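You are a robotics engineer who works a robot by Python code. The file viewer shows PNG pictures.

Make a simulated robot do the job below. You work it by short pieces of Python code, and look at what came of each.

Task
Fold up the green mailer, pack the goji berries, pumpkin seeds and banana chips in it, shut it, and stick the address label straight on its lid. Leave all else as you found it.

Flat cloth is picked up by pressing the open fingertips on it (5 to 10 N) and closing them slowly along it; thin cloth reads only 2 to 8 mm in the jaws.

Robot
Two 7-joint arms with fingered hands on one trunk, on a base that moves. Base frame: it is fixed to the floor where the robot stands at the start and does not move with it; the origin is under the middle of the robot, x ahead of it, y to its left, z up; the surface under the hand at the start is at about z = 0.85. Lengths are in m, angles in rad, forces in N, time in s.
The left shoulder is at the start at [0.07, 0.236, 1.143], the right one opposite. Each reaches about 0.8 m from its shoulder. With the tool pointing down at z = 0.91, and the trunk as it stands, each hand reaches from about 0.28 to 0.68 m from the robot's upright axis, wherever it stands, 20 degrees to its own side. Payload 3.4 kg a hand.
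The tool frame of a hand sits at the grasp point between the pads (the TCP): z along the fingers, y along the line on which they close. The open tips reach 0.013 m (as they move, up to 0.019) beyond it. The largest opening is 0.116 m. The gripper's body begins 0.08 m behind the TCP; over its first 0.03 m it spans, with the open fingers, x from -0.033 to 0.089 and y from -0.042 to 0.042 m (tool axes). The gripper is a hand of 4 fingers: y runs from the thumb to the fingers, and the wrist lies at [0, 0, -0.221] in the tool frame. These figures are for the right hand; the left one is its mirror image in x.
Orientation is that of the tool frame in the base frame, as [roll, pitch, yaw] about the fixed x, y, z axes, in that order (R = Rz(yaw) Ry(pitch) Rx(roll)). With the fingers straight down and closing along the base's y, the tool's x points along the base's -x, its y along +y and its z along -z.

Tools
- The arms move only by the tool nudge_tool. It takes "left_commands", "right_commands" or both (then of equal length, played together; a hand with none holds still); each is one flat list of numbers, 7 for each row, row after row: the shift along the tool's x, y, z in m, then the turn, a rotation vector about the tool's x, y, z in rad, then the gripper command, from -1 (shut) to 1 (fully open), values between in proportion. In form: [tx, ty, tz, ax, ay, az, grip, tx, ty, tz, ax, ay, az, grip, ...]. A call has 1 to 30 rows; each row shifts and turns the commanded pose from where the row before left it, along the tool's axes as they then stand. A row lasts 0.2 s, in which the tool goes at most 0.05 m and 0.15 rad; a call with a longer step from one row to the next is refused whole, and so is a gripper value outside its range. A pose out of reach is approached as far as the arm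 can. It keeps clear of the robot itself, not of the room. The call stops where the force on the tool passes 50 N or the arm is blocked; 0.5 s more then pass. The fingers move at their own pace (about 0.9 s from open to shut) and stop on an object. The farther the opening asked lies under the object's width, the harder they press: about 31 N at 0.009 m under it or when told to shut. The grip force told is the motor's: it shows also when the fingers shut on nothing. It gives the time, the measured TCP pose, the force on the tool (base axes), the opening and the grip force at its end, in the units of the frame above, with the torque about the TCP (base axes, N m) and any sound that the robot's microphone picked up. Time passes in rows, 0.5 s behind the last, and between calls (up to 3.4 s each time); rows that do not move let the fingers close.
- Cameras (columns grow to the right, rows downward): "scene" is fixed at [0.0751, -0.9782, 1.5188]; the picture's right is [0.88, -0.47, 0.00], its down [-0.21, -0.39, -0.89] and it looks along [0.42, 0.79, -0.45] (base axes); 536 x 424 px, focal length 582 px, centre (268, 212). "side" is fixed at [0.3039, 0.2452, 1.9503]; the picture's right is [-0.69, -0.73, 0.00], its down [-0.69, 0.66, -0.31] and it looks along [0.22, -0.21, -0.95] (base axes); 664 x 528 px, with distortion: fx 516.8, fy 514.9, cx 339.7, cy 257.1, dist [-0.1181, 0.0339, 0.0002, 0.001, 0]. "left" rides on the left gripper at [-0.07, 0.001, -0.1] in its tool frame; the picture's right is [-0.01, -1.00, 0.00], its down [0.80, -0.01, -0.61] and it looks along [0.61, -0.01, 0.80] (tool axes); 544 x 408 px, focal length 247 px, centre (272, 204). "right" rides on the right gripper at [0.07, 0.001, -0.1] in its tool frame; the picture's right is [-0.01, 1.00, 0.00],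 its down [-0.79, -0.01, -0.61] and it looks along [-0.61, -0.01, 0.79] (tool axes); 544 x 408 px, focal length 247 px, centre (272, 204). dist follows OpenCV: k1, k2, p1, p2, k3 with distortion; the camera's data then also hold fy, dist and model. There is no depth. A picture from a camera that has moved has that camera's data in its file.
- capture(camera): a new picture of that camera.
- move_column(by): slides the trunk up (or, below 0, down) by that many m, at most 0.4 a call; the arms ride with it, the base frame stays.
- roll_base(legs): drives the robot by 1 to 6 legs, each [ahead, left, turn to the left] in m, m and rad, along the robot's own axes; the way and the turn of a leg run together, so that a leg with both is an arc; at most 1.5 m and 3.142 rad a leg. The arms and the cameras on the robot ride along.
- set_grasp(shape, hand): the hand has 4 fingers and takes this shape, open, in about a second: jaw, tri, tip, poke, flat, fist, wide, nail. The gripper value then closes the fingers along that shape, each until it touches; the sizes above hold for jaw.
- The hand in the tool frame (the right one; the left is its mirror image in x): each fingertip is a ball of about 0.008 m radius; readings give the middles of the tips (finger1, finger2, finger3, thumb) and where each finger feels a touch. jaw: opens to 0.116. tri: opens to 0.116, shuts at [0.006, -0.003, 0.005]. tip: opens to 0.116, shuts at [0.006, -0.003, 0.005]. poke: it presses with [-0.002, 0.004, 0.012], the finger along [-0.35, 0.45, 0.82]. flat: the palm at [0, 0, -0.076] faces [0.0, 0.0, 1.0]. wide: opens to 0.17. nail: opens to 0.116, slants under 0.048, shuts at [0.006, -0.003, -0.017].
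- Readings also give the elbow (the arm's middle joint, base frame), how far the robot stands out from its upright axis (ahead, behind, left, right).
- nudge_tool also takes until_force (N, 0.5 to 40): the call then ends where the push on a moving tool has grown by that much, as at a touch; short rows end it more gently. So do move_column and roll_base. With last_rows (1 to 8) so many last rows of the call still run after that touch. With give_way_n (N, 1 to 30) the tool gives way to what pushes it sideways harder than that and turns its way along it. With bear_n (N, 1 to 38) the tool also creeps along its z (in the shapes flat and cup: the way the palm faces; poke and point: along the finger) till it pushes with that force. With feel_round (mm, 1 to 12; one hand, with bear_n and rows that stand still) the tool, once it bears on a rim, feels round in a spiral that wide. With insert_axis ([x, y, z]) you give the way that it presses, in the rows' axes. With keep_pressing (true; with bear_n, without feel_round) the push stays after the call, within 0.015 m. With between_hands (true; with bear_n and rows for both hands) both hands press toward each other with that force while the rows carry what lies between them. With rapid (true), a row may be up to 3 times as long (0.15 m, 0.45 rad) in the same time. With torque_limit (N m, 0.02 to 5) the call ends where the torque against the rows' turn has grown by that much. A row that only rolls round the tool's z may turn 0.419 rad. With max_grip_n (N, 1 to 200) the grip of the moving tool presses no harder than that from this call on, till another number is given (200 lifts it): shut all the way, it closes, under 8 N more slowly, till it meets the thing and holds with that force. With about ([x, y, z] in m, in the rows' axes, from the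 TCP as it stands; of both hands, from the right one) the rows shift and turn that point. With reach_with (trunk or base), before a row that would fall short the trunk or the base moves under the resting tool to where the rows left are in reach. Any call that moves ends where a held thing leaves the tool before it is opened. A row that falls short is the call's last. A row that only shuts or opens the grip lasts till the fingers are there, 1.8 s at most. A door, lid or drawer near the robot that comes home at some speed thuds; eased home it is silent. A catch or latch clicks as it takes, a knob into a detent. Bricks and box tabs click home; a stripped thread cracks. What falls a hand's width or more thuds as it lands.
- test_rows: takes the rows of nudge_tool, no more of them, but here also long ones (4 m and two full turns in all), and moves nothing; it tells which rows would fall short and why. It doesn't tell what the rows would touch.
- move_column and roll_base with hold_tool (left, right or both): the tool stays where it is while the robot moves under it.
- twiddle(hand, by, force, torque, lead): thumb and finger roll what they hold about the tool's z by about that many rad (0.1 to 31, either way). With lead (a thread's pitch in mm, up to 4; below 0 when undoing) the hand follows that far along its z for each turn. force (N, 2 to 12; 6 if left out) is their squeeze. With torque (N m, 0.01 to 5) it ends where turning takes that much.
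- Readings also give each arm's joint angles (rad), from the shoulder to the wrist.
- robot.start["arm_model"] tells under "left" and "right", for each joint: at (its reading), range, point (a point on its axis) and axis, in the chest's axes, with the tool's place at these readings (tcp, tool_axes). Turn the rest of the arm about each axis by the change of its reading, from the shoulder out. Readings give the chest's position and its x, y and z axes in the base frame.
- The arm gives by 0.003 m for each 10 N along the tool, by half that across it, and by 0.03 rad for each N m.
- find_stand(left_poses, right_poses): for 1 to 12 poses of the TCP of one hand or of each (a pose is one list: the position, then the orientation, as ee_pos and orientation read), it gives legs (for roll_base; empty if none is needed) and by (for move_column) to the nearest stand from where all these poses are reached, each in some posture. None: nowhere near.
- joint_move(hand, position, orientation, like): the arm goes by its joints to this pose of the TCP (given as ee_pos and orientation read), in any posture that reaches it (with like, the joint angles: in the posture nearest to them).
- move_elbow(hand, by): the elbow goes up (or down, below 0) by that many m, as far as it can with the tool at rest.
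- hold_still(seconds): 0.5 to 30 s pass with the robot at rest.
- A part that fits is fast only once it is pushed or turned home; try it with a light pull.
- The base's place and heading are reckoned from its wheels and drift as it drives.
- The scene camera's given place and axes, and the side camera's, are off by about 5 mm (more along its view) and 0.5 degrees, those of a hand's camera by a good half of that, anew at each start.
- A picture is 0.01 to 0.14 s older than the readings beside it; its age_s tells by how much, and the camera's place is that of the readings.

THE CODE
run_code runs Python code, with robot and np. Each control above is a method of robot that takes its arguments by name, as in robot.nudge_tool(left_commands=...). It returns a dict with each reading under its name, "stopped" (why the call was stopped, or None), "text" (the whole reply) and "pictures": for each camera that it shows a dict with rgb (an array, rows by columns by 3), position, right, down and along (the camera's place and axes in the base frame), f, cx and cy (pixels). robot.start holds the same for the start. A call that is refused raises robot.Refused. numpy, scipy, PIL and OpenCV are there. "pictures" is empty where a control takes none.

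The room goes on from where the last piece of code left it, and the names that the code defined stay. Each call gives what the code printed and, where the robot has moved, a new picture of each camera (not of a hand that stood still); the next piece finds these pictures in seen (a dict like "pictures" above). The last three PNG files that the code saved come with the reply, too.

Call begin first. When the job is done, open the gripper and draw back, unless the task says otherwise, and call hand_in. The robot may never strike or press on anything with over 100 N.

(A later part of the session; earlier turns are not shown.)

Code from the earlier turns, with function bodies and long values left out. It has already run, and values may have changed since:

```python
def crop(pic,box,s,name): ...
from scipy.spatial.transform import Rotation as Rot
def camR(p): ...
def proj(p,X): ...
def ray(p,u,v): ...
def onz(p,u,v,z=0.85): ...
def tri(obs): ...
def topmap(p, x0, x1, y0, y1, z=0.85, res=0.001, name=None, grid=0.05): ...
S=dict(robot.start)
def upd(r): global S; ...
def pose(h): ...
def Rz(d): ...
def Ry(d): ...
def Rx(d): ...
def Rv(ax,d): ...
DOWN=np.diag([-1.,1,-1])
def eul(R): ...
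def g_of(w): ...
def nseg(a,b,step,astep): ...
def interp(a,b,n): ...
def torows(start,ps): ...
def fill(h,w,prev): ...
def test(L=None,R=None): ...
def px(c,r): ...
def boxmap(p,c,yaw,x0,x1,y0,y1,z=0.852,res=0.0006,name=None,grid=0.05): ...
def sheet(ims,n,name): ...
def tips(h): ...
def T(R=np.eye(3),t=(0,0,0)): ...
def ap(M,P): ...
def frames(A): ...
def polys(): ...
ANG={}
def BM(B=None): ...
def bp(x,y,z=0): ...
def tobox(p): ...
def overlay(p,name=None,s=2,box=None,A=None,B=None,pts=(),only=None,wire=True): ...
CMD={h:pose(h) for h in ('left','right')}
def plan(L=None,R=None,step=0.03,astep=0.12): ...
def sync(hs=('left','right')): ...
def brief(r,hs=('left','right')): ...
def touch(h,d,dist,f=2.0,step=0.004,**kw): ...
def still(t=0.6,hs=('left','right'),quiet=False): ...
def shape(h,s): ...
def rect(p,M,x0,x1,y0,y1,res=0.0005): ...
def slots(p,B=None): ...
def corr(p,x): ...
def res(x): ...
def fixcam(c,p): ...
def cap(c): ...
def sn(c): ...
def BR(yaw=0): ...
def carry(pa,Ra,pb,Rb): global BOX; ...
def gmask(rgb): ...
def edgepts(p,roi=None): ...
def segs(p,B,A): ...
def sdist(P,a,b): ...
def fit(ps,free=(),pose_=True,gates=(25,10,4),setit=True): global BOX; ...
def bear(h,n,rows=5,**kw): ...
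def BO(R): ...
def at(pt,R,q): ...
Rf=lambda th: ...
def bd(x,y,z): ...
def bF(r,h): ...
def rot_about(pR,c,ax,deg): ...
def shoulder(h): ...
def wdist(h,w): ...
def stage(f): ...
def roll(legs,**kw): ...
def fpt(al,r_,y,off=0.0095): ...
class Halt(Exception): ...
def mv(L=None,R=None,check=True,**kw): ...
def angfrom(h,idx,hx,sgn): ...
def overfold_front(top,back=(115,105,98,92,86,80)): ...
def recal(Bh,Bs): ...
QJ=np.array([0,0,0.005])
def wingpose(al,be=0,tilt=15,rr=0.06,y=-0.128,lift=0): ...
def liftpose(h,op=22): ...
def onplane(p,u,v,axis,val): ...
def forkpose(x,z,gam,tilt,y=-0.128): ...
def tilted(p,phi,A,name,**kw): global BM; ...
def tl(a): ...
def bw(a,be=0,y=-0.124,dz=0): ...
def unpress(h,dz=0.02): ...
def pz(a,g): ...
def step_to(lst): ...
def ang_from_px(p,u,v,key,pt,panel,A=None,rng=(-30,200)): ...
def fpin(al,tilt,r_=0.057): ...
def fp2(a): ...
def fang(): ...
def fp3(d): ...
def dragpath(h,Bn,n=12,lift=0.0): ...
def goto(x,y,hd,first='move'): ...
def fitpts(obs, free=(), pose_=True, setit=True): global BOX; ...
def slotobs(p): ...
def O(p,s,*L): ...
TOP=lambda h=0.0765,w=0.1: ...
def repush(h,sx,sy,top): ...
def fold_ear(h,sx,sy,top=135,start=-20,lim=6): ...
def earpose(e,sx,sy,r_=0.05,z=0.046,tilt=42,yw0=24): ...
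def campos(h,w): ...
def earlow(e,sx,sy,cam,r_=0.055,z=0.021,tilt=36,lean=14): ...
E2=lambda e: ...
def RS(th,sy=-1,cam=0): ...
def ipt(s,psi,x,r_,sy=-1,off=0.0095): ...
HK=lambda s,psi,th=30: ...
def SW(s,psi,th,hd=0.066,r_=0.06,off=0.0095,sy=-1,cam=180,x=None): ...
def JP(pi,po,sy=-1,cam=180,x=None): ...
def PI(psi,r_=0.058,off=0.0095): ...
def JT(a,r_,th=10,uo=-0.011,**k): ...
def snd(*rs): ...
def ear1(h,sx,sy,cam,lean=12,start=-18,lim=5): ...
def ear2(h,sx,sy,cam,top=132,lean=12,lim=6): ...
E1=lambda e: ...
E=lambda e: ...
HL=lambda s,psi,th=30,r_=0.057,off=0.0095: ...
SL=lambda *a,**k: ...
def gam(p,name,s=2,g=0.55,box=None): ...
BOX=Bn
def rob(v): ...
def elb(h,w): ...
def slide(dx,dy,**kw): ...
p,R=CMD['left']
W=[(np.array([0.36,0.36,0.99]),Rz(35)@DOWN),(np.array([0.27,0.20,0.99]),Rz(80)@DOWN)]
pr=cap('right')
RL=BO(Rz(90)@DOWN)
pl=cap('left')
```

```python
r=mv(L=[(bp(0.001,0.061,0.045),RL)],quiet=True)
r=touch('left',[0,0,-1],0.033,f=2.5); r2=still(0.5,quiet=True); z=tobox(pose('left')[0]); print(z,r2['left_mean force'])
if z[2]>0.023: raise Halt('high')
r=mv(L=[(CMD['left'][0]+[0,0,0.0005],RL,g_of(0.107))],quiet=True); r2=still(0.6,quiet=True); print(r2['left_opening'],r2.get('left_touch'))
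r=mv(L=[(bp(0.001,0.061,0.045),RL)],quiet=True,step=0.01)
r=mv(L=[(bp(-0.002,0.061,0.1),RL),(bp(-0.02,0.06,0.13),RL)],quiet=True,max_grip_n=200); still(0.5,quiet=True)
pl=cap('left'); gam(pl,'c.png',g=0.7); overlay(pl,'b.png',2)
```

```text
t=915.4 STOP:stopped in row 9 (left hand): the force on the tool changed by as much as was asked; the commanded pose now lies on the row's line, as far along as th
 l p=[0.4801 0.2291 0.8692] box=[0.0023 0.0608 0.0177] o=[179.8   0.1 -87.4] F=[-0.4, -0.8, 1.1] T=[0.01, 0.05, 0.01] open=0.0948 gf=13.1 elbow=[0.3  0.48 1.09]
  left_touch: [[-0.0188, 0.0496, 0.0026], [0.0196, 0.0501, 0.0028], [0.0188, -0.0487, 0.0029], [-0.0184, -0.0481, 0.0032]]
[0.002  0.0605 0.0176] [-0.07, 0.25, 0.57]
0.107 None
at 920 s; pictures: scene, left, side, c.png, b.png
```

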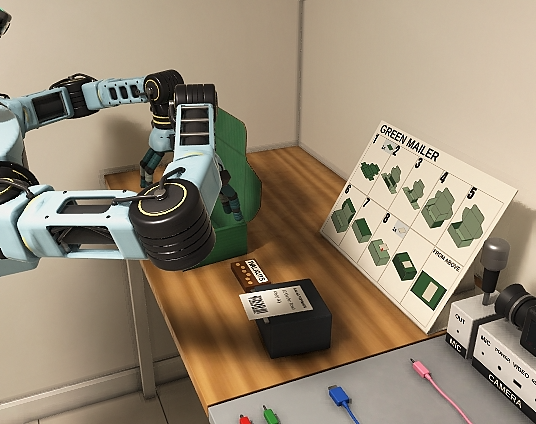

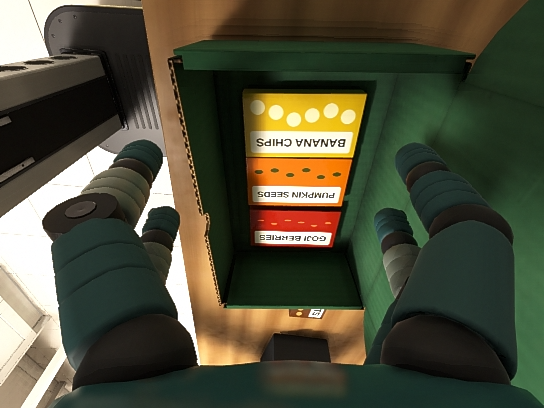

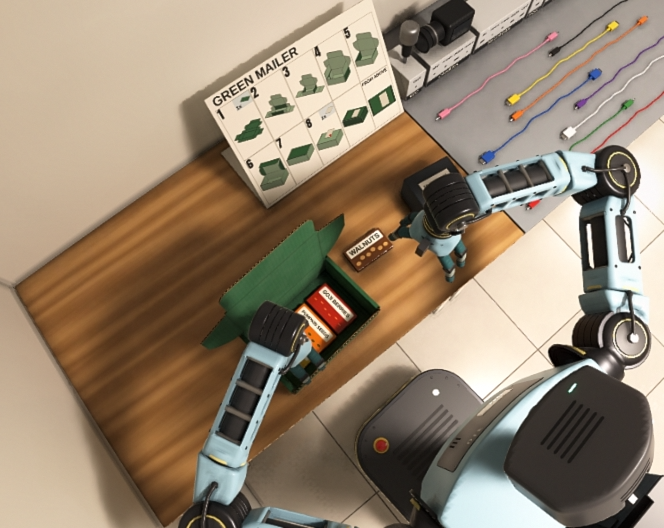

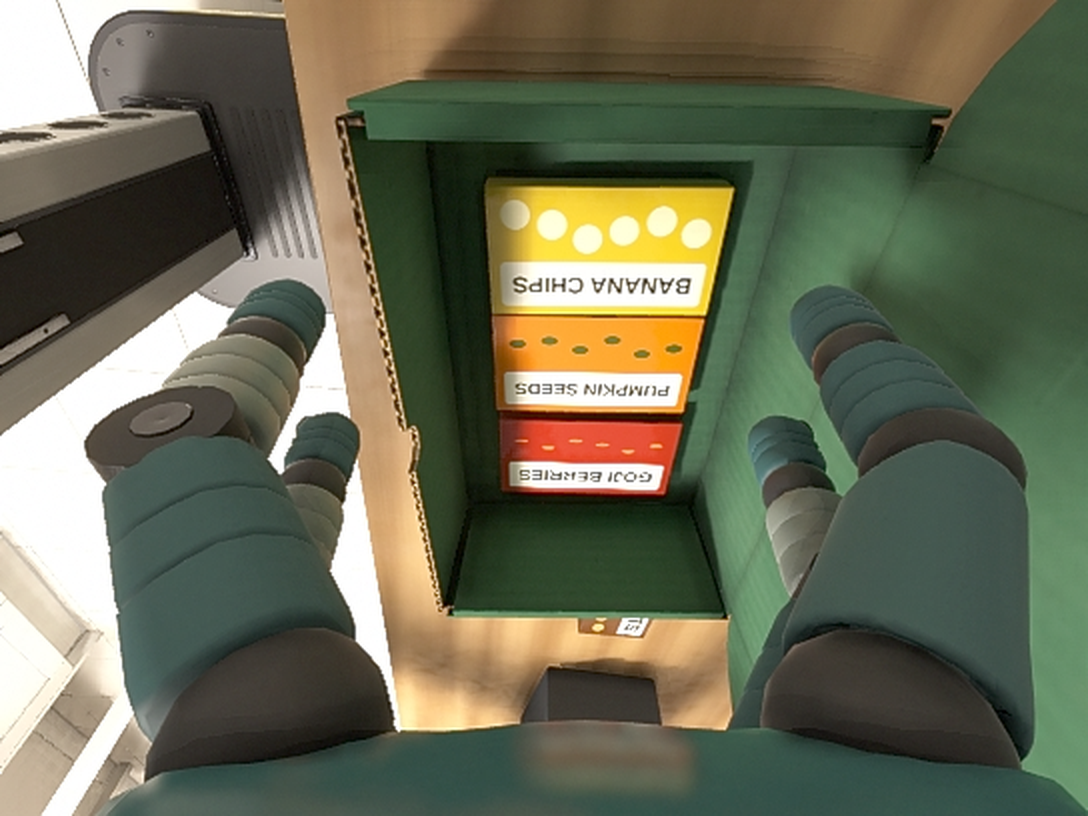

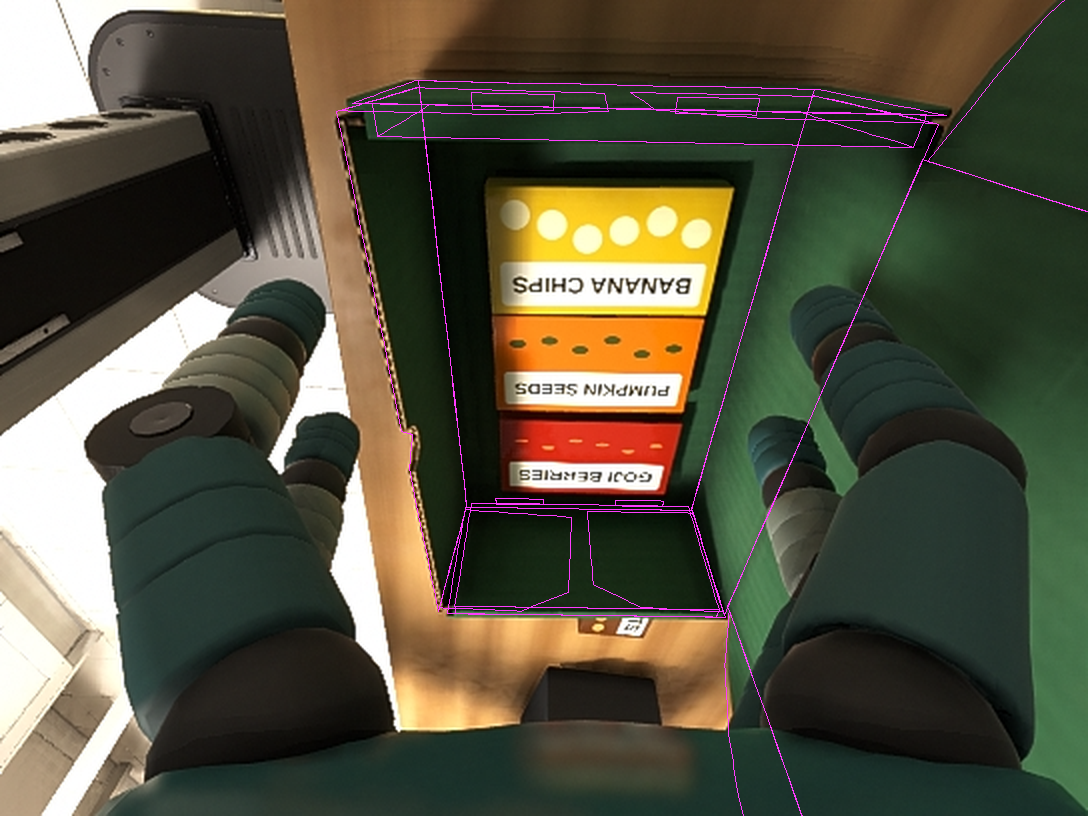

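```python
def WP(sy,th,phi,tilt=7,w=0.038,r_=0.1065,back=0.0,dz=0.0):
    # pinch on wing sy, folded th deg, lid phi deg from shut
    n='wL' if sy>0 else 'wR'
    M=BM()@frames({'back':90,'lid':90-phi,n:th})[n]
    ew=M[:3,0]; er=(BM()@frames({'back':90,'lid':90-phi})['lid'])[:3,0]
    c=M[:3,3]+w*ew+r_*er+[0,0,dz]
    t=np.radians(tilt); z=-(er*np.cos(t)+ew*np.sin(t)); camd=ew*np.cos(t)-er*np.sin(t)
    x=camd if sy<0 else -camd
    R=np.c_[x,np.cross(z,x),z]
    p,R=at(c,R,QJ); return (p-back*z,R)
keys=[(0,91,0.06),(0,91,0),(45,91,0),(95,90,0),(95,62,0),(95,36,0)]
Lp=[WP(1,a,b,back=c) for a,b,c in keys]; Rp_=[WP(-1,a,b,back=c) for a,b,c in keys]
for l,r_ in zip(Lp,Rp_): print((l[0]-0.222*l[1][:,2]).round(3),(r_[0]-0.222*r_[1][:,2]).round(3))
f=lambda w:[float(v) for v in w[0]]+[float(v) for v in Rot.from_matrix(w[1]).as_euler('xyz')]
r=robot.find_stand(left_poses=[f(w) for w in Lp],right_poses=[f(w) for w in Rp_]); print(r['text'] if isinstance(r,dict) else r)
```

```text
[0.555 0.355 1.32 ] [ 0.572 -0.011  1.32 ]
[0.554 0.348 1.26 ] [ 0.57  -0.003  1.26 ]
[0.509 0.326 1.261] [0.523 0.014 1.261]
[0.486 0.273 1.26 ] [0.496 0.065 1.26 ]
[0.338 0.266 1.191] [0.348 0.058 1.191]
[0.245 0.262 1.071] [0.255 0.053 1.071]
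legs: [[0.075, 0.0, 0.0]]
by: 0.2
at 920 s; pictures: scene, side
```

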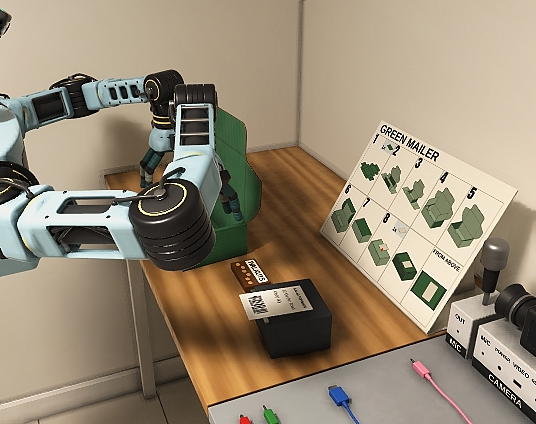

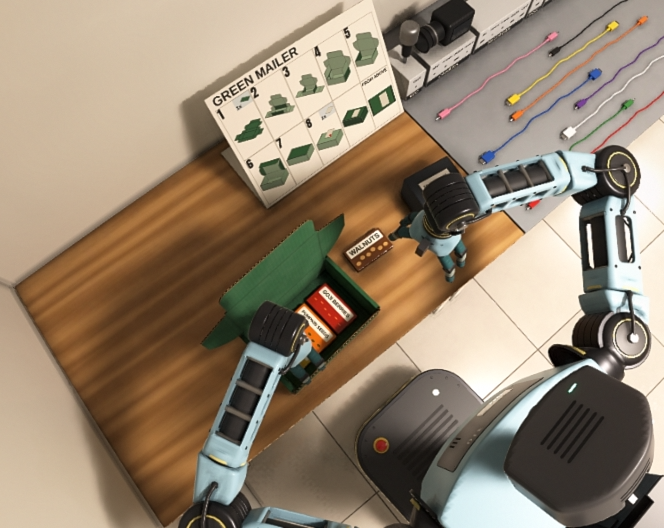

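```python
r=mv(L=[(bp(-0.06,0.16,0.13),RL,g_of(0.035))],R=[(np.array([0.42,-0.05,1.0]),RL,g_of(0.035))],quiet=True)
r=upd(robot.move_column(by=0.2)); still(0.6,quiet=True); sync(); print(S['chest position'],S['left_elbow'],S['right_elbow'])
path=[(0,91,0.07),(0,91,0),(30,91,0),(60,91,0),(95,90,0),(95,75,0),(95,62,0),(95,48,0),(95,36,0)]
t=test(L=[WP(1,a,b,back=c) for a,b,c in path],R=[WP(-1,a,b,back=c) for a,b,c in path])
print(S['left_joint angles'],S['right_joint angles'])
for h in ('left','right'): print(h,[j['range'] for j in robot.start['arm_model'][h]['joints']] if 'joints' in robot.start['arm_model'][h] else robot.start['arm_model'][h])
```

```text
[0.0232, 0.0808, 1.3439] [0.2194, 0.5588, 1.3359] [0.2989, -0.3291, 1.3712]
left hand would fall short: row 8, 9 (row 8: joint 5, 7 at its end (1 is at the shoulder); short by 0.024 m and 0.192 rad; another posture of the arm reaches the last pose; with reach_with the robot looks for a place from which the rows are in reach)
right hand would fall short: row 8, 9 (row 8: joint 5, 7 at its end (1 is at the shoulder); short by 0.028 m and 0.244 rad; another posture of the arm reaches the last pose; with reach_with the robot looks for a place from which the rows are in reach)
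left fingertips at the last pose, as now bent (base frame): [[0.439, 0.245, 0.947], [0.457, 0.25, 0.98], [0.452, 0.299, 0.976], [0.434, 0.295, 0.943]]
right fingertips at the last pose, as now bent (base frame): [[0.446, 0.086, 0.946], [0.464, 0.083, 0.979], [0.464, 0.033, 0.975], [0.446, 0.034, 0.943]]
[1.442, 1.155, -1.232, 2.15, -1.494, 1.784, 1.03] [1.684, 0.799, -1.44, 2.053, -1.403, 1.719, 1.232]
left {'at': [1.78373, 0.84282, -1.27112, 1.64724, -1.37864, 2.01097, -0.70145], 'range': [[-1.15192, 2.96706], [-0.40143, 2.56563], [-2.56563, 2.56563], [0.03491, 2.51327], [-2.86234, 2.86234], [-2.00713, 2.00713], [-3.00197, 3.00197]], 'point': [[0.0667, 0.1691, 0.0003], [0.0667, 0.236, 0.0003], [0.12, 0.2973, 0.012], [0.2626, 0.422, 0.0519], [0.3391, 0.3748, 0.0986], [0.4592, 0.2322, 0.1871], [0.4594, 0.2322, 0.1321]], 'axis': [[0.0, -1.0, -0.0001], [-0.2142, -0.0001, 0.9768], [-0.6499, -0.7465, -0.1426], [0.4199, -0.1963, -0.8861], [-0.582, 0.6909, -0.4289], [0.7638, 0.6455, 0.0035], [-0.0046, 0.0, 1.0]], 'slides': [False, False, False, False, False, False, False], 'tcp': [0.4602, 0.2322, -0.0343], 'tool_axes': [[-1.0, -0.0002, -0.0046], [-0.0002, 1.0, 0.0], [0.0046, 0.0, -1.0]]}
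right {'at': [1.63677, 0.82798, -1.15715, 1.77814, -1.42244, 2.01079, 2.56319], 'range': [[-1.15192, 2.96706], [-0.40143, 2.56563], [-2.56563, 2.56563], [0.03491, 2.51327], [-2.86234, 2.86234], [-2.00713, 2.00713], [-3.00197, 3.00197]], 'point': [[0.0667, -0.1693, 0.0003], [0.0667, -0.2362, 0.0003], [0.122, -0.2966, 0.0041], [0.2697, -0.4199, 0.0258], [0.3403, -0.3633, 0.0714], [0.4419, -0.2069, 0.1598], [0.4422, -0.2069, 0.1048]], 'axis': [[0.0, -1.0, -0.0001], [0.0689, 0.0001, -0.9976], [0.6747, -0.7366, 0.0465], [-0.3585, -0.2719, 0.8931], [0.4925, 0.7576, 0.4283], [-0.8374, 0.5466, -0.0042], [0.0049, -0.0001, -1.0]], 'slides': [False, False, False, False, False, False, False], 'tcp': [0.443, -0.207, -0.0616], 'tool_axes': [[-1.0, -0.0001, -0.0049], [-0.0001, 1.0, -0.0001], [0.0049, -0.0001, -1.0]]}
at 925 s; pictures: scene, right, left, side
```

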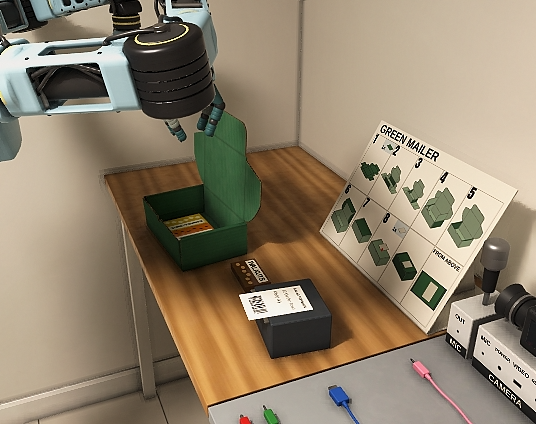

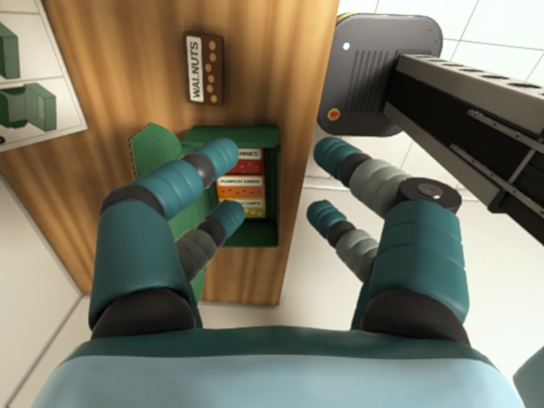

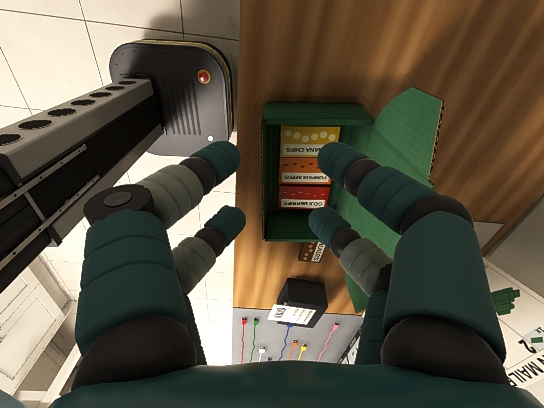

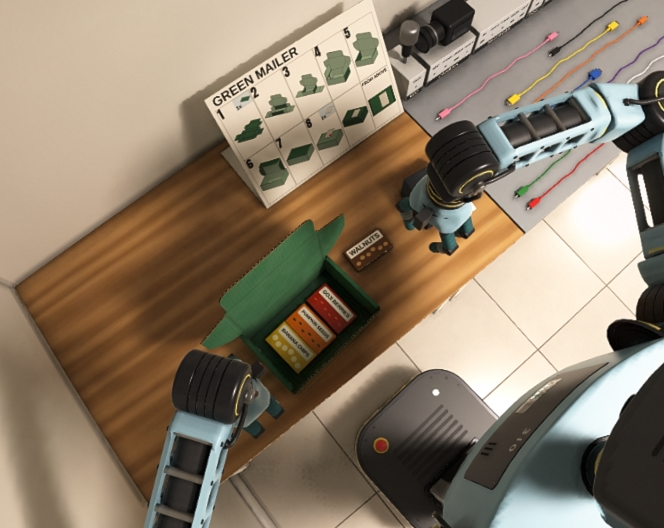

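```python
def FK(h,q):
    m=robot.start['arm_model'][h]; M=np.eye(4); pts=[]
    for i in range(7):
        a=np.array(m['axis'][i]); p=np.array(m['point'][i]); Rr=Rot.from_rotvec(a/np.linalg.norm(a)*(q[i]-m['at'][i])).as_matrix()
        pts.append(ap(M,p)); Tm=np.eye(4); Tm[:3,:3]=Rr; Tm[:3,3]=p-Rr@p; M=M@Tm
    C=np.eye(4); C[:3,:3]=np.array(S['chest axes']).T; C[:3,3]=S['chest position']
    return ap(C@M,np.array(m['tcp'])),(C@M)[:3,:3]@np.array(m['tool_axes']).T,ap(C,np.array(pts))
def flipq(q):
    q=list(q); return q[:4]+[q[4]+(np.pi if q[4]<0 else -np.pi),-q[5],q[6]+(np.pi if q[6]<0 else -np.pi)]
for h in ('left','right'):
    q=S[h+'_joint angles']; p,R,P=FK(h,q); print(h,p.round(4),pose(h)[0],np.degrees(Rot.from_matrix(R.T@pose(h)[1]).magnitude()),P[3].round(3),S[h+'_elbow'])
    q2=flipq(q); print([FK(h,np.array(q)*(1-t)+np.array(q2)*t)[0].round(2) for t in np.linspace(0,1,7)])
def jm(h,w,like):
    r=upd(robot.joint_move(hand=h,position=[float(v) for v in w[0]],orientation=[float(v) for v in Rot.from_matrix(w[1]).as_euler('xyz')],like=[float(v) for v in like])); still(0.6,quiet=True); sync([h]); print(h,r['stopped'],S[h+'_joint angles'],S[h+'_elbow'])
try:
    jm('right',pose('right'),flipq(S['right_joint angles']))
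except robot.Refused as e: print('refused',e)
```

```text
left [0.4082 0.3276 1.1811] [0.4098 0.329  1.1783] 0.23797174645232957 [0.22  0.558 1.336] [0.2194, 0.5588, 1.3359]
[array([0.41, 0.33, 1.18]), array([0.39, 0.17, 1.25]), array([0.42, 0.11, 1.38]), array([0.53, 0.15, 1.45]), array([0.6 , 0.23, 1.38]), array([0.56, 0.29, 1.25]), array([0.41, 0.33, 1.18])]
right [ 0.4164 -0.0494  1.2005] [ 0.4192 -0.0489  1.1979] 0.2488336123376129 [ 0.304 -0.329  1.372] [0.2989, -0.3291, 1.3712]
[array([ 0.42, -0.05,  1.2 ]), array([0.35, 0.09, 1.26]), array([0.37, 0.16, 1.39]), array([0.48, 0.16, 1.46]), array([0.57, 0.11, 1.39]), array([0.55, 0.03, 1.26]), array([ 0.42, -0.05,  1.2 ])]
right None [1.648, 0.798, -1.396, 2.049, 1.728, -1.745, -1.906] [0.3066, -0.3298, 1.3631]
at 930 s; pictures: scene, side
```

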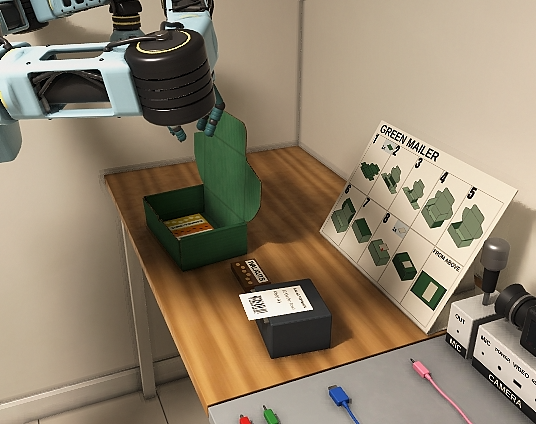

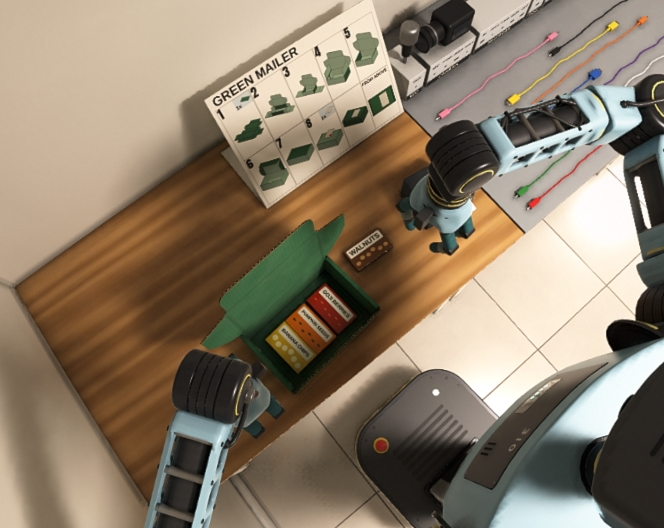

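```python
jm('left',pose('left'),flipq(S['left_joint angles']))
t=test(L=[WP(1,a,b,back=c) for a,b,c in path],R=[WP(-1,a,b,back=c) for a,b,c in path])
for a,b,c in path: print((a,b),elb('left',WP(1,a,b,back=c)),elb('right',WP(-1,a,b,back=c)))
```

```text
left None [1.391, 1.15, -1.175, 2.152, 1.635, -1.805, -2.11] [0.2212, 0.5593, 1.3282]
every row is in reach
left fingertips at the last pose, as now bent (base frame): [[0.436, 0.245, 0.945], [0.455, 0.25, 0.978], [0.45, 0.3, 0.974], [0.431, 0.295, 0.941]]
right fingertips at the last pose, as now bent (base frame): [[0.445, 0.087, 0.946], [0.463, 0.084, 0.979], [0.463, 0.034, 0.975], [0.445, 0.036, 0.943]]
(0, 91) (array([0.307, 0.516, 1.336]), np.float64(0.469)) (array([ 0.377, -0.233,  1.336]), np.float64(0.5))
(0, 91) (array([0.31 , 0.508, 1.301]), np.float64(0.475)) (array([ 0.377, -0.222,  1.301]), np.float64(0.507))
(30, 91) (array([0.296, 0.523, 1.301]), np.float64(0.442)) (array([ 0.372, -0.238,  1.301]), np.float64(0.478))
(60, 91) (array([0.296, 0.523, 1.301]), np.float64(0.419)) (array([ 0.374, -0.231,  1.301]), np.float64(0.464))
(95, 90) (array([0.311, 0.507, 1.301]), np.float64(0.409)) (array([ 0.38 , -0.204,  1.301]), np.float64(0.466))
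(95, 75) (array([0.283, 0.533, 1.287]), np.float64(0.337)) (array([ 0.373, -0.226,  1.287]), np.float64(0.4))
(95, 62) (array([0.265, 0.542, 1.266]), np.float64(0.297)) (array([ 0.368, -0.227,  1.266]), np.float64(0.364))
(95, 48) (array([0.255, 0.538, 1.236]), np.float64(0.291)) (array([ 0.362, -0.211,  1.237]), np.float64(0.357))
(95, 36) (array([0.25 , 0.524, 1.206]), np.float64(0.318)) (array([ 0.352, -0.19 ,  1.206]), np.float64(0.378))
at 935 s; pictures: scene, side
```

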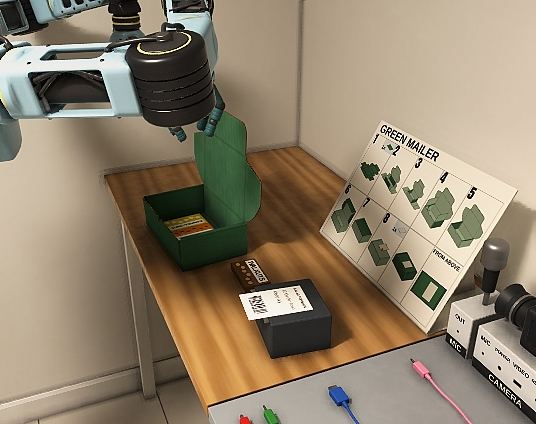

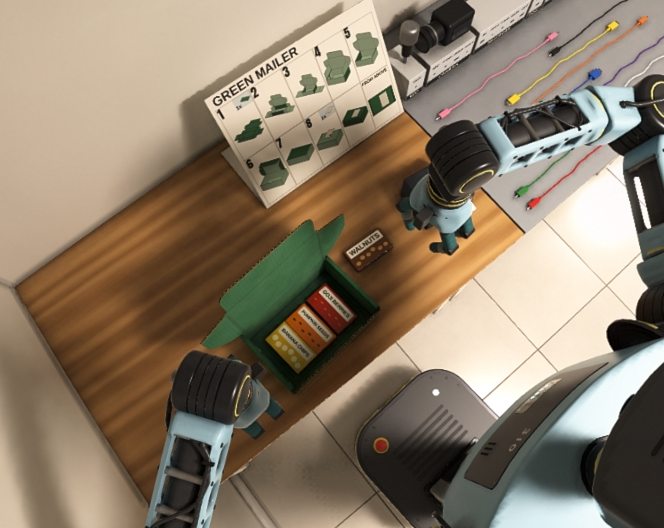

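```python
a=WP(1,0,91,back=0.055); b=WP(-1,0,91,back=0.055)
r=mv(L=[(a[0]+[0,0.015,0.07],a[1]),a],R=[(b[0]+[0,-0.015,0.07],b[1]),b],quiet=True); still(0.6)
pl=cap('left'); pr=cap('right')
ANG.update(back=90,lid=-1,wL=0,wR=0,tuck=0)
overlay(pl,'b.png',2); overlay(pr,'c.png',2)
```

```text
t=938.3
 l p=[0.553  0.3263 1.0923] box=[0.0796 0.1545 0.2408] o=[178.8  -7.1 -87.4] F=[-0.3, 0.4, 0.2] T=[-0.01, 0.04, -0.01] open=0.0333 gf=0.1 elbow=[0.29 0.5  1.29]
 r p=[0.5687 0.0164 1.0936] box=[ 0.081  -0.1558  0.2421] o=[179.    6.9 -87.4] F=[0.2, 1.4, 0.3] T=[0.0, 0.02, -0.01] open=0.0339 gf=0.0 elbow=[ 0.35 -0.23  1.31]
  left_mean force: [0.51, 0.02, 0.05]
  right_mean force: [0.09, 0.0, -0.11]
at 938 s; pictures: scene, right, left, side, b.png, c.png
```

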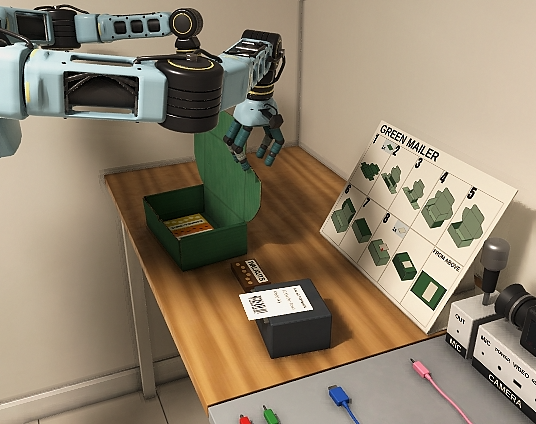

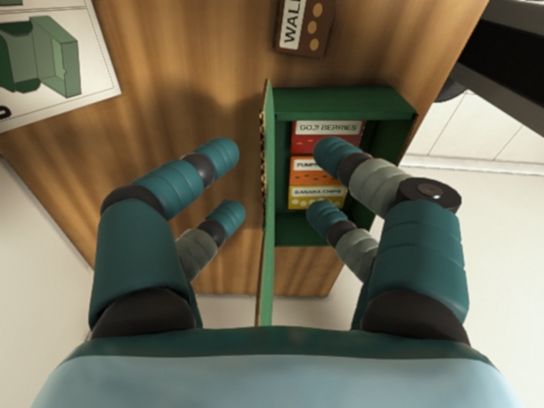

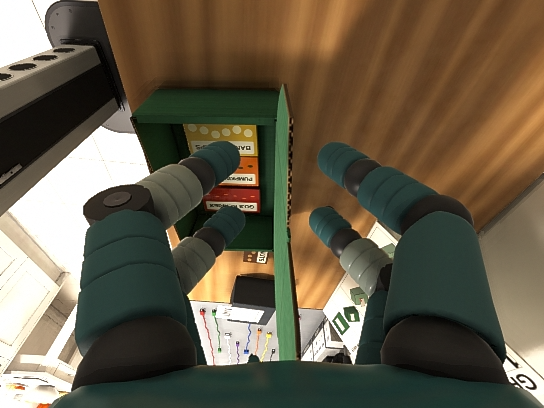

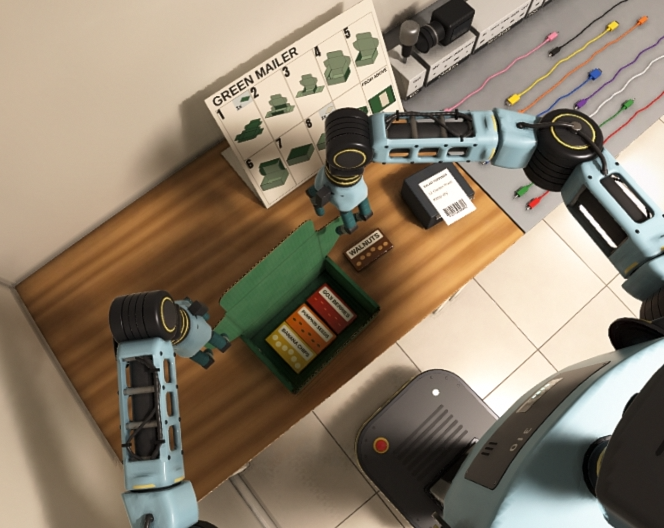

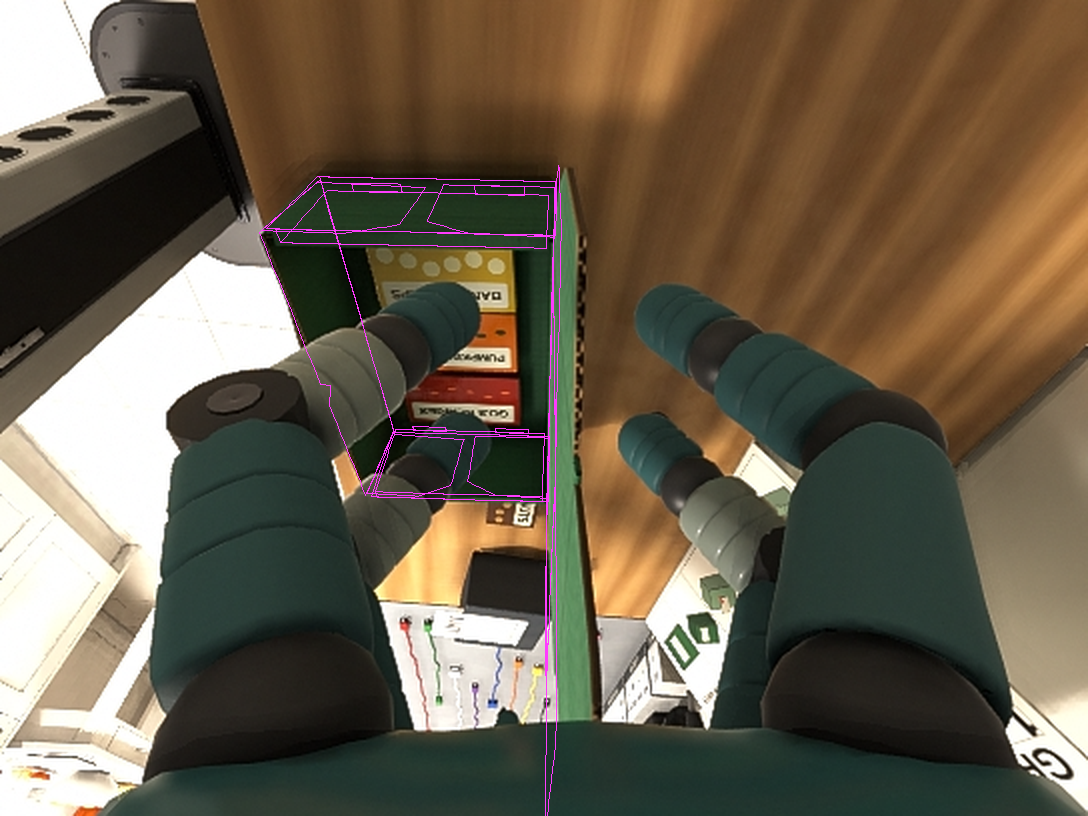

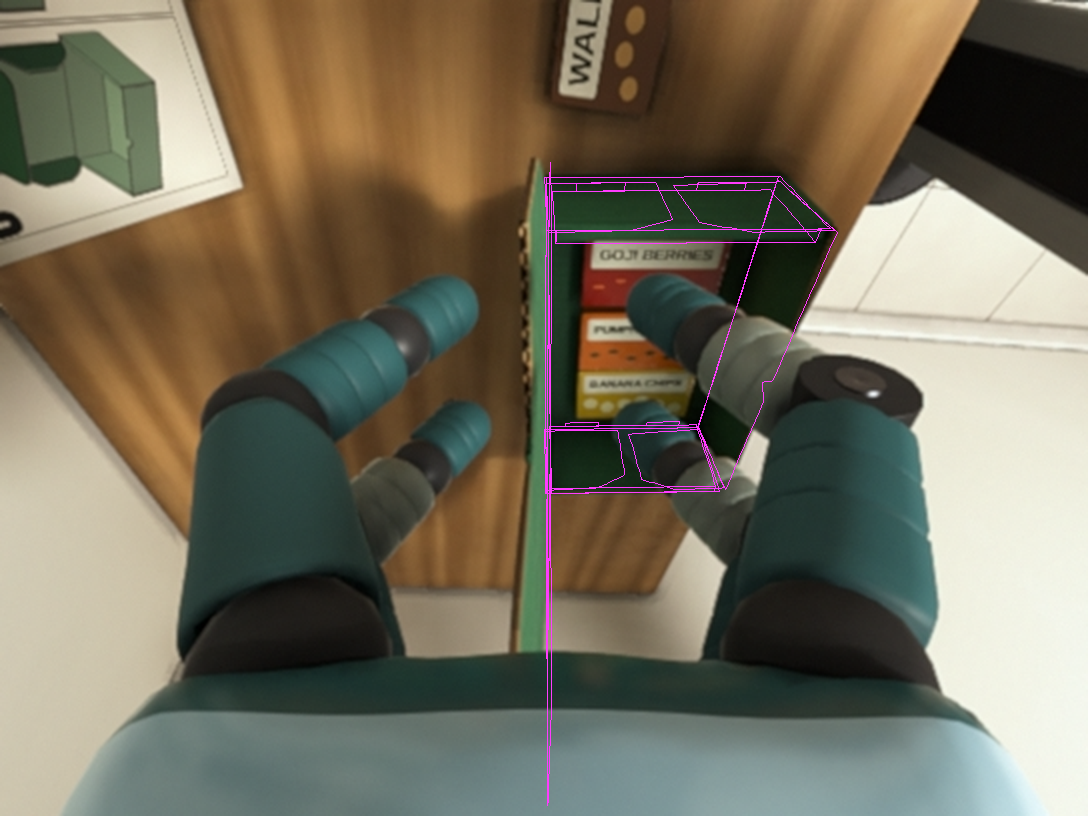

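```python
def WW(seq,**k):
    return dict(L=[WP(1,*s,**k) for s in seq],R=[WP(-1,*s,**k) for s in seq])
def rep(tag,r):
    print(tag,'L',bF(r,'left').round(1),(Rz(-BOX[2])@np.array(r['left_torque'])).round(2),'R',bF(r,'right').round(1),(Rz(-BOX[2])@np.array(r['right_torque'])).round(2),snd(r))
    return max(np.linalg.norm(bF(r,'left')),np.linalg.norm(bF(r,'right')))
r=mv(**WW([(0,93.5)],dz=0.001),quiet=True,step=0.008,until_force=3,max_grip_n=200); print(r['stopped']); r=still(0.5,quiet=True); rep('down',r)
print(tobox(tips('left')).round(4),tobox(tips('right')).round(4))
r=mv(L=[(*CMD['left'],g_of(0.008))],R=[(*CMD['right'],g_of(0.008))],quiet=True); still(0.5,quiet=True)
r=mv(L=[(*CMD['left'],-1)],R=[(*CMD['right'],-1)],quiet=True); r=still(0.8); rep('shut',r)
r=mv(**WW([(10,93),(20,92.5),(30,92)],dz=0.001),quiet=True,astep=0.06); r=still(0.5,quiet=True); rep(30,r)
pl=cap('left'); pr=cap('right')
ANG.update(lid=-2,wL=30,wR=30)
overlay(pl,'b.png',2); overlay(pr,'c.png',2)
```

```text
None
down L [0.  0.  0.2] [ 0.01 -0.   -0.01] R [ 0.3  0.  -0.2] [ 0.02 -0.02  0.02] []
[[0.0582 0.1666 0.1819]
 [0.0592 0.129  0.1873]
 [0.1095 0.1291 0.184 ]
 [0.1096 0.1669 0.1795]] [[ 0.0566 -0.1663  0.1841]
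 [ 0.0578 -0.1284  0.1874]
 [ 0.1078 -0.1286  0.1852]
 [ 0.107  -0.1654  0.181 ]]
t=946.6
 l p=[0.5585 0.3203 1.0398] box=[0.0848 0.1483 0.1883] o=[176.4  -7.4 -87.1] F=[0.0, -1.4, -0.3] T=[-0.05, 0.03, 0.0] open=0.0000 gf=30.9 elbow=[0.29 0.48 1.27]
 r p=[0.5702 0.0253 1.0398] box=[ 0.0829 -0.1469  0.1883] o=[176.6   6.6 -87.8] F=[0.3, 1.7, 0.7] T=[0.05, 0.0, -0.01] open=0.0051 gf=31.1 elbow=[ 0.36 -0.21  1.29]
  left_mean force: [0.07, -1.36, -0.02]
  left_touch: [[-0.0184, 0.0021, 0.0034], [0.0191, 0.0025, 0.0035], [0.0198, -0.001, 0.0037], [-0.0186, -0.0012, 0.0026]]
  right_mean force: [-0.26, 1.74, -0.02]
  right_touch: [[0.0193, 0.0028, 0.0036], [-0.0185, 0.0025, 0.0014], [-0.0196, -0.0012, 0.0029], [0.0196, -0.0018, 0.0027]]
shut L [ 0.  -1.4 -0. ] [-0.05  0.03  0.  ] R [-0.2  1.8 -0. ] [ 0.05 -0.   -0.01] []
30 L [ 0.4 -1.9  0.7] [-0.07  0.   -0.13] R [-0.3  1.6 -0.2] [0.01 0.03 0.15] []
at 949 s; pictures: scene, right, left, side, b.png, c.png
```

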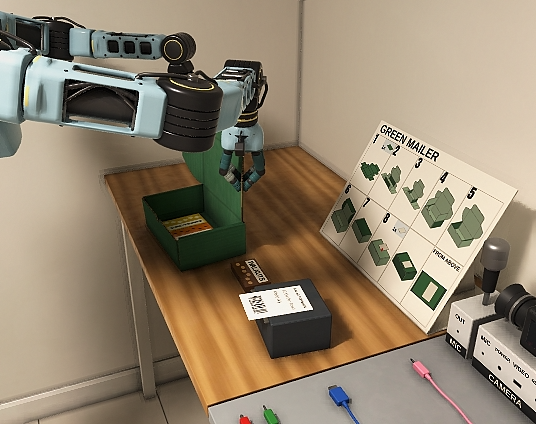

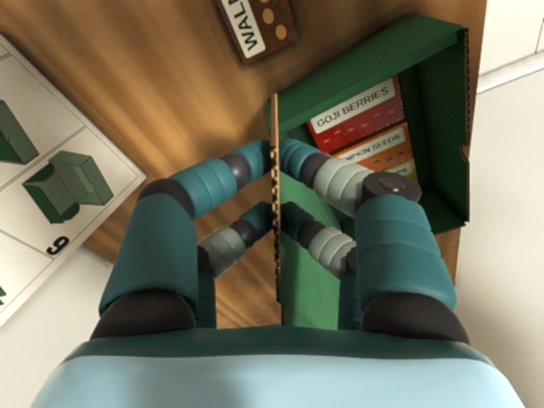

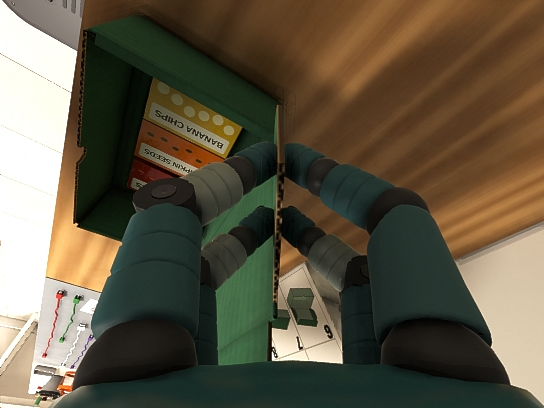

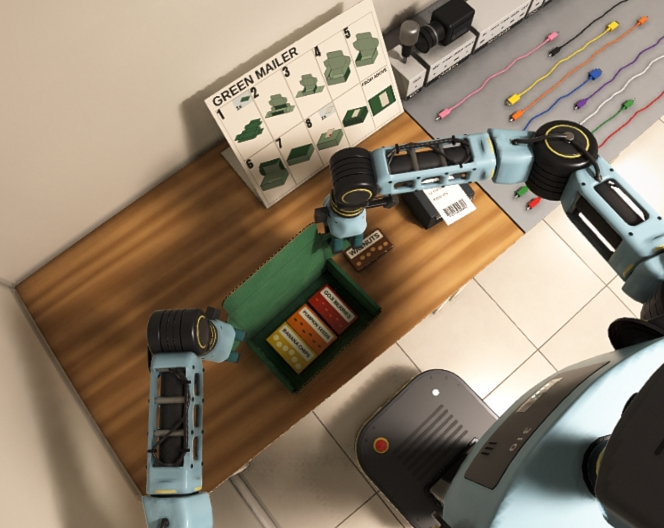

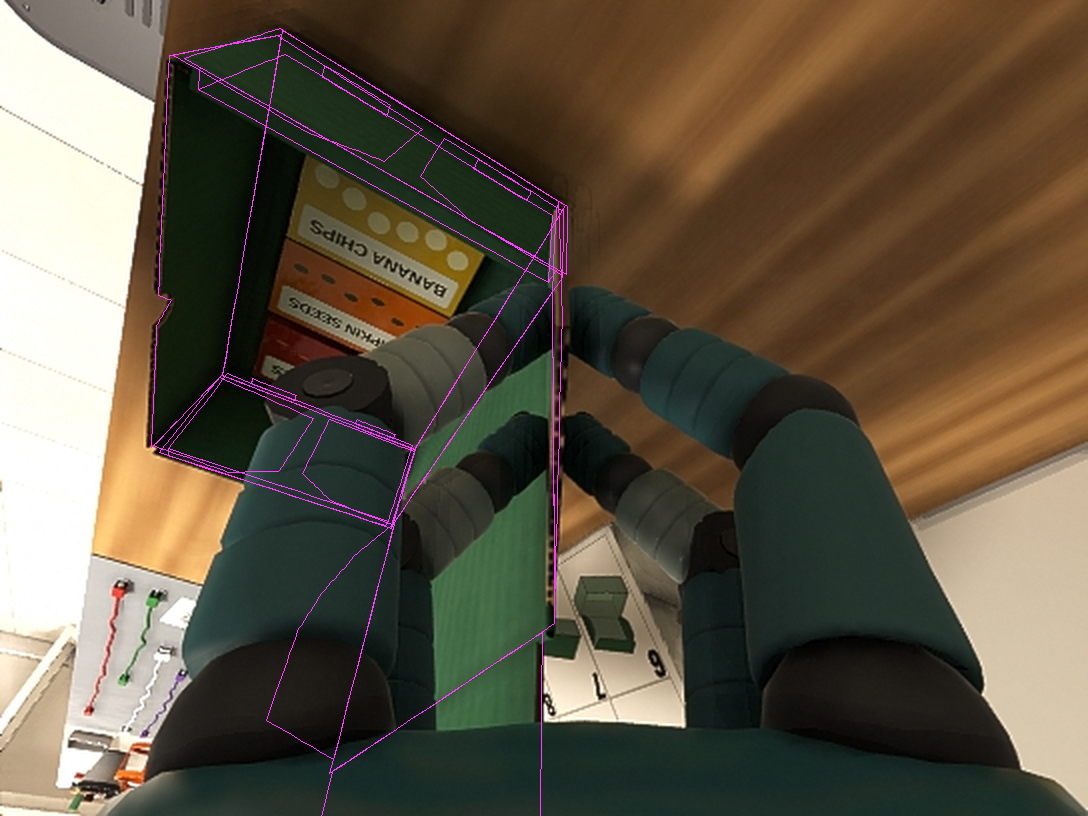

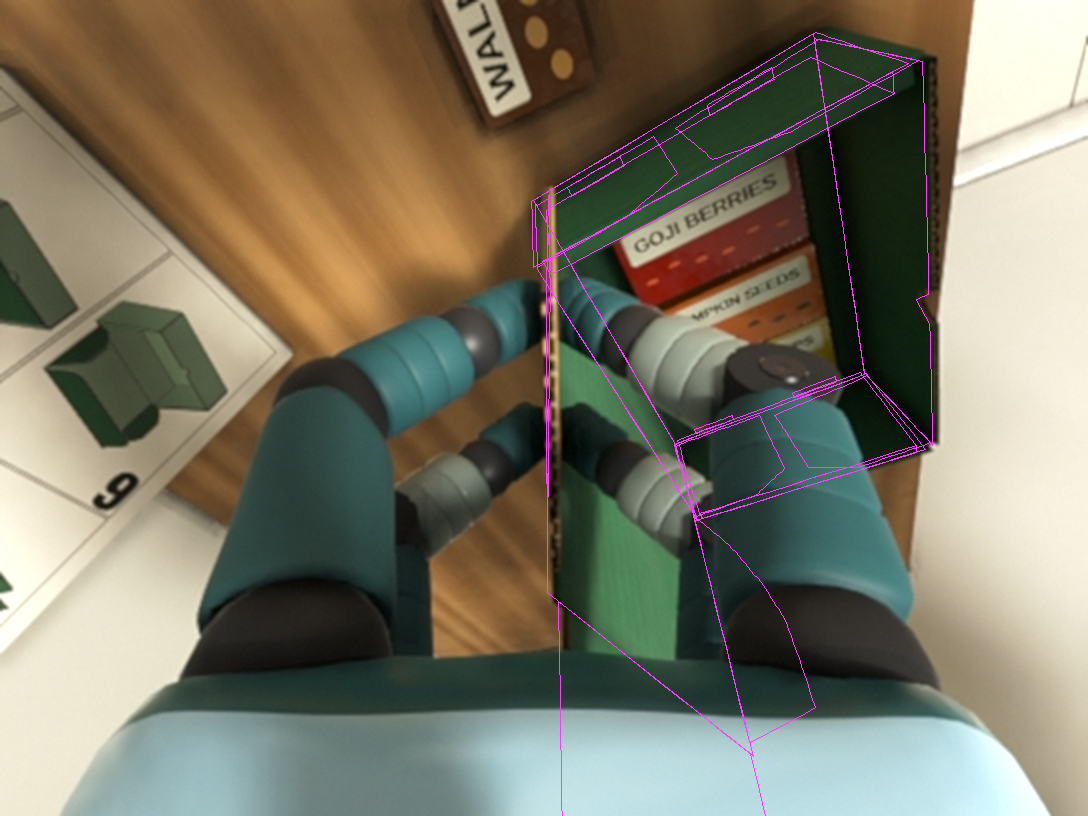

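```python
for seq in ([(40,92),(50,91.5),(60,91)],[(70,91),(80,90.5)],[(88,90),(94,90)]):
    r=mv(**WW(seq,dz=0.001),quiet=True,astep=0.06); r=still(0.5,quiet=True)
    if rep(seq[-1],r)>10: break
pl=cap('left'); pr=cap('right')
ANG.update(lid=90-seq[-1][1],wL=seq[-1][0],wR=seq[-1][0])
overlay(pl,'b.png',2); overlay(pr,'c.png',2)
print(S['left_elbow'])
```

```text
(60, 91) L [1.  2.1 0.3] [0.   0.03 0.  ] R [-0.1 -2.1 -0.7] [-0.01 -0.01  0.08] []
(80, 90.5) L [-0.3  1.  -0.1] [ 0.01 -0.01 -0.03] R [-0.2 -1.1 -0.6] [-0.02  0.04  0.04] []
(94, 90) L [-0.3 -2.7  0.4] [ 0.05 -0.02 -0.2 ] R [-0.   2.5 -0.9] [-0.03  0.07  0.19] []
[0.2763, 0.4945, 1.2585]
at 957 s; pictures: scene, right, left, side, b.png, c.png
```

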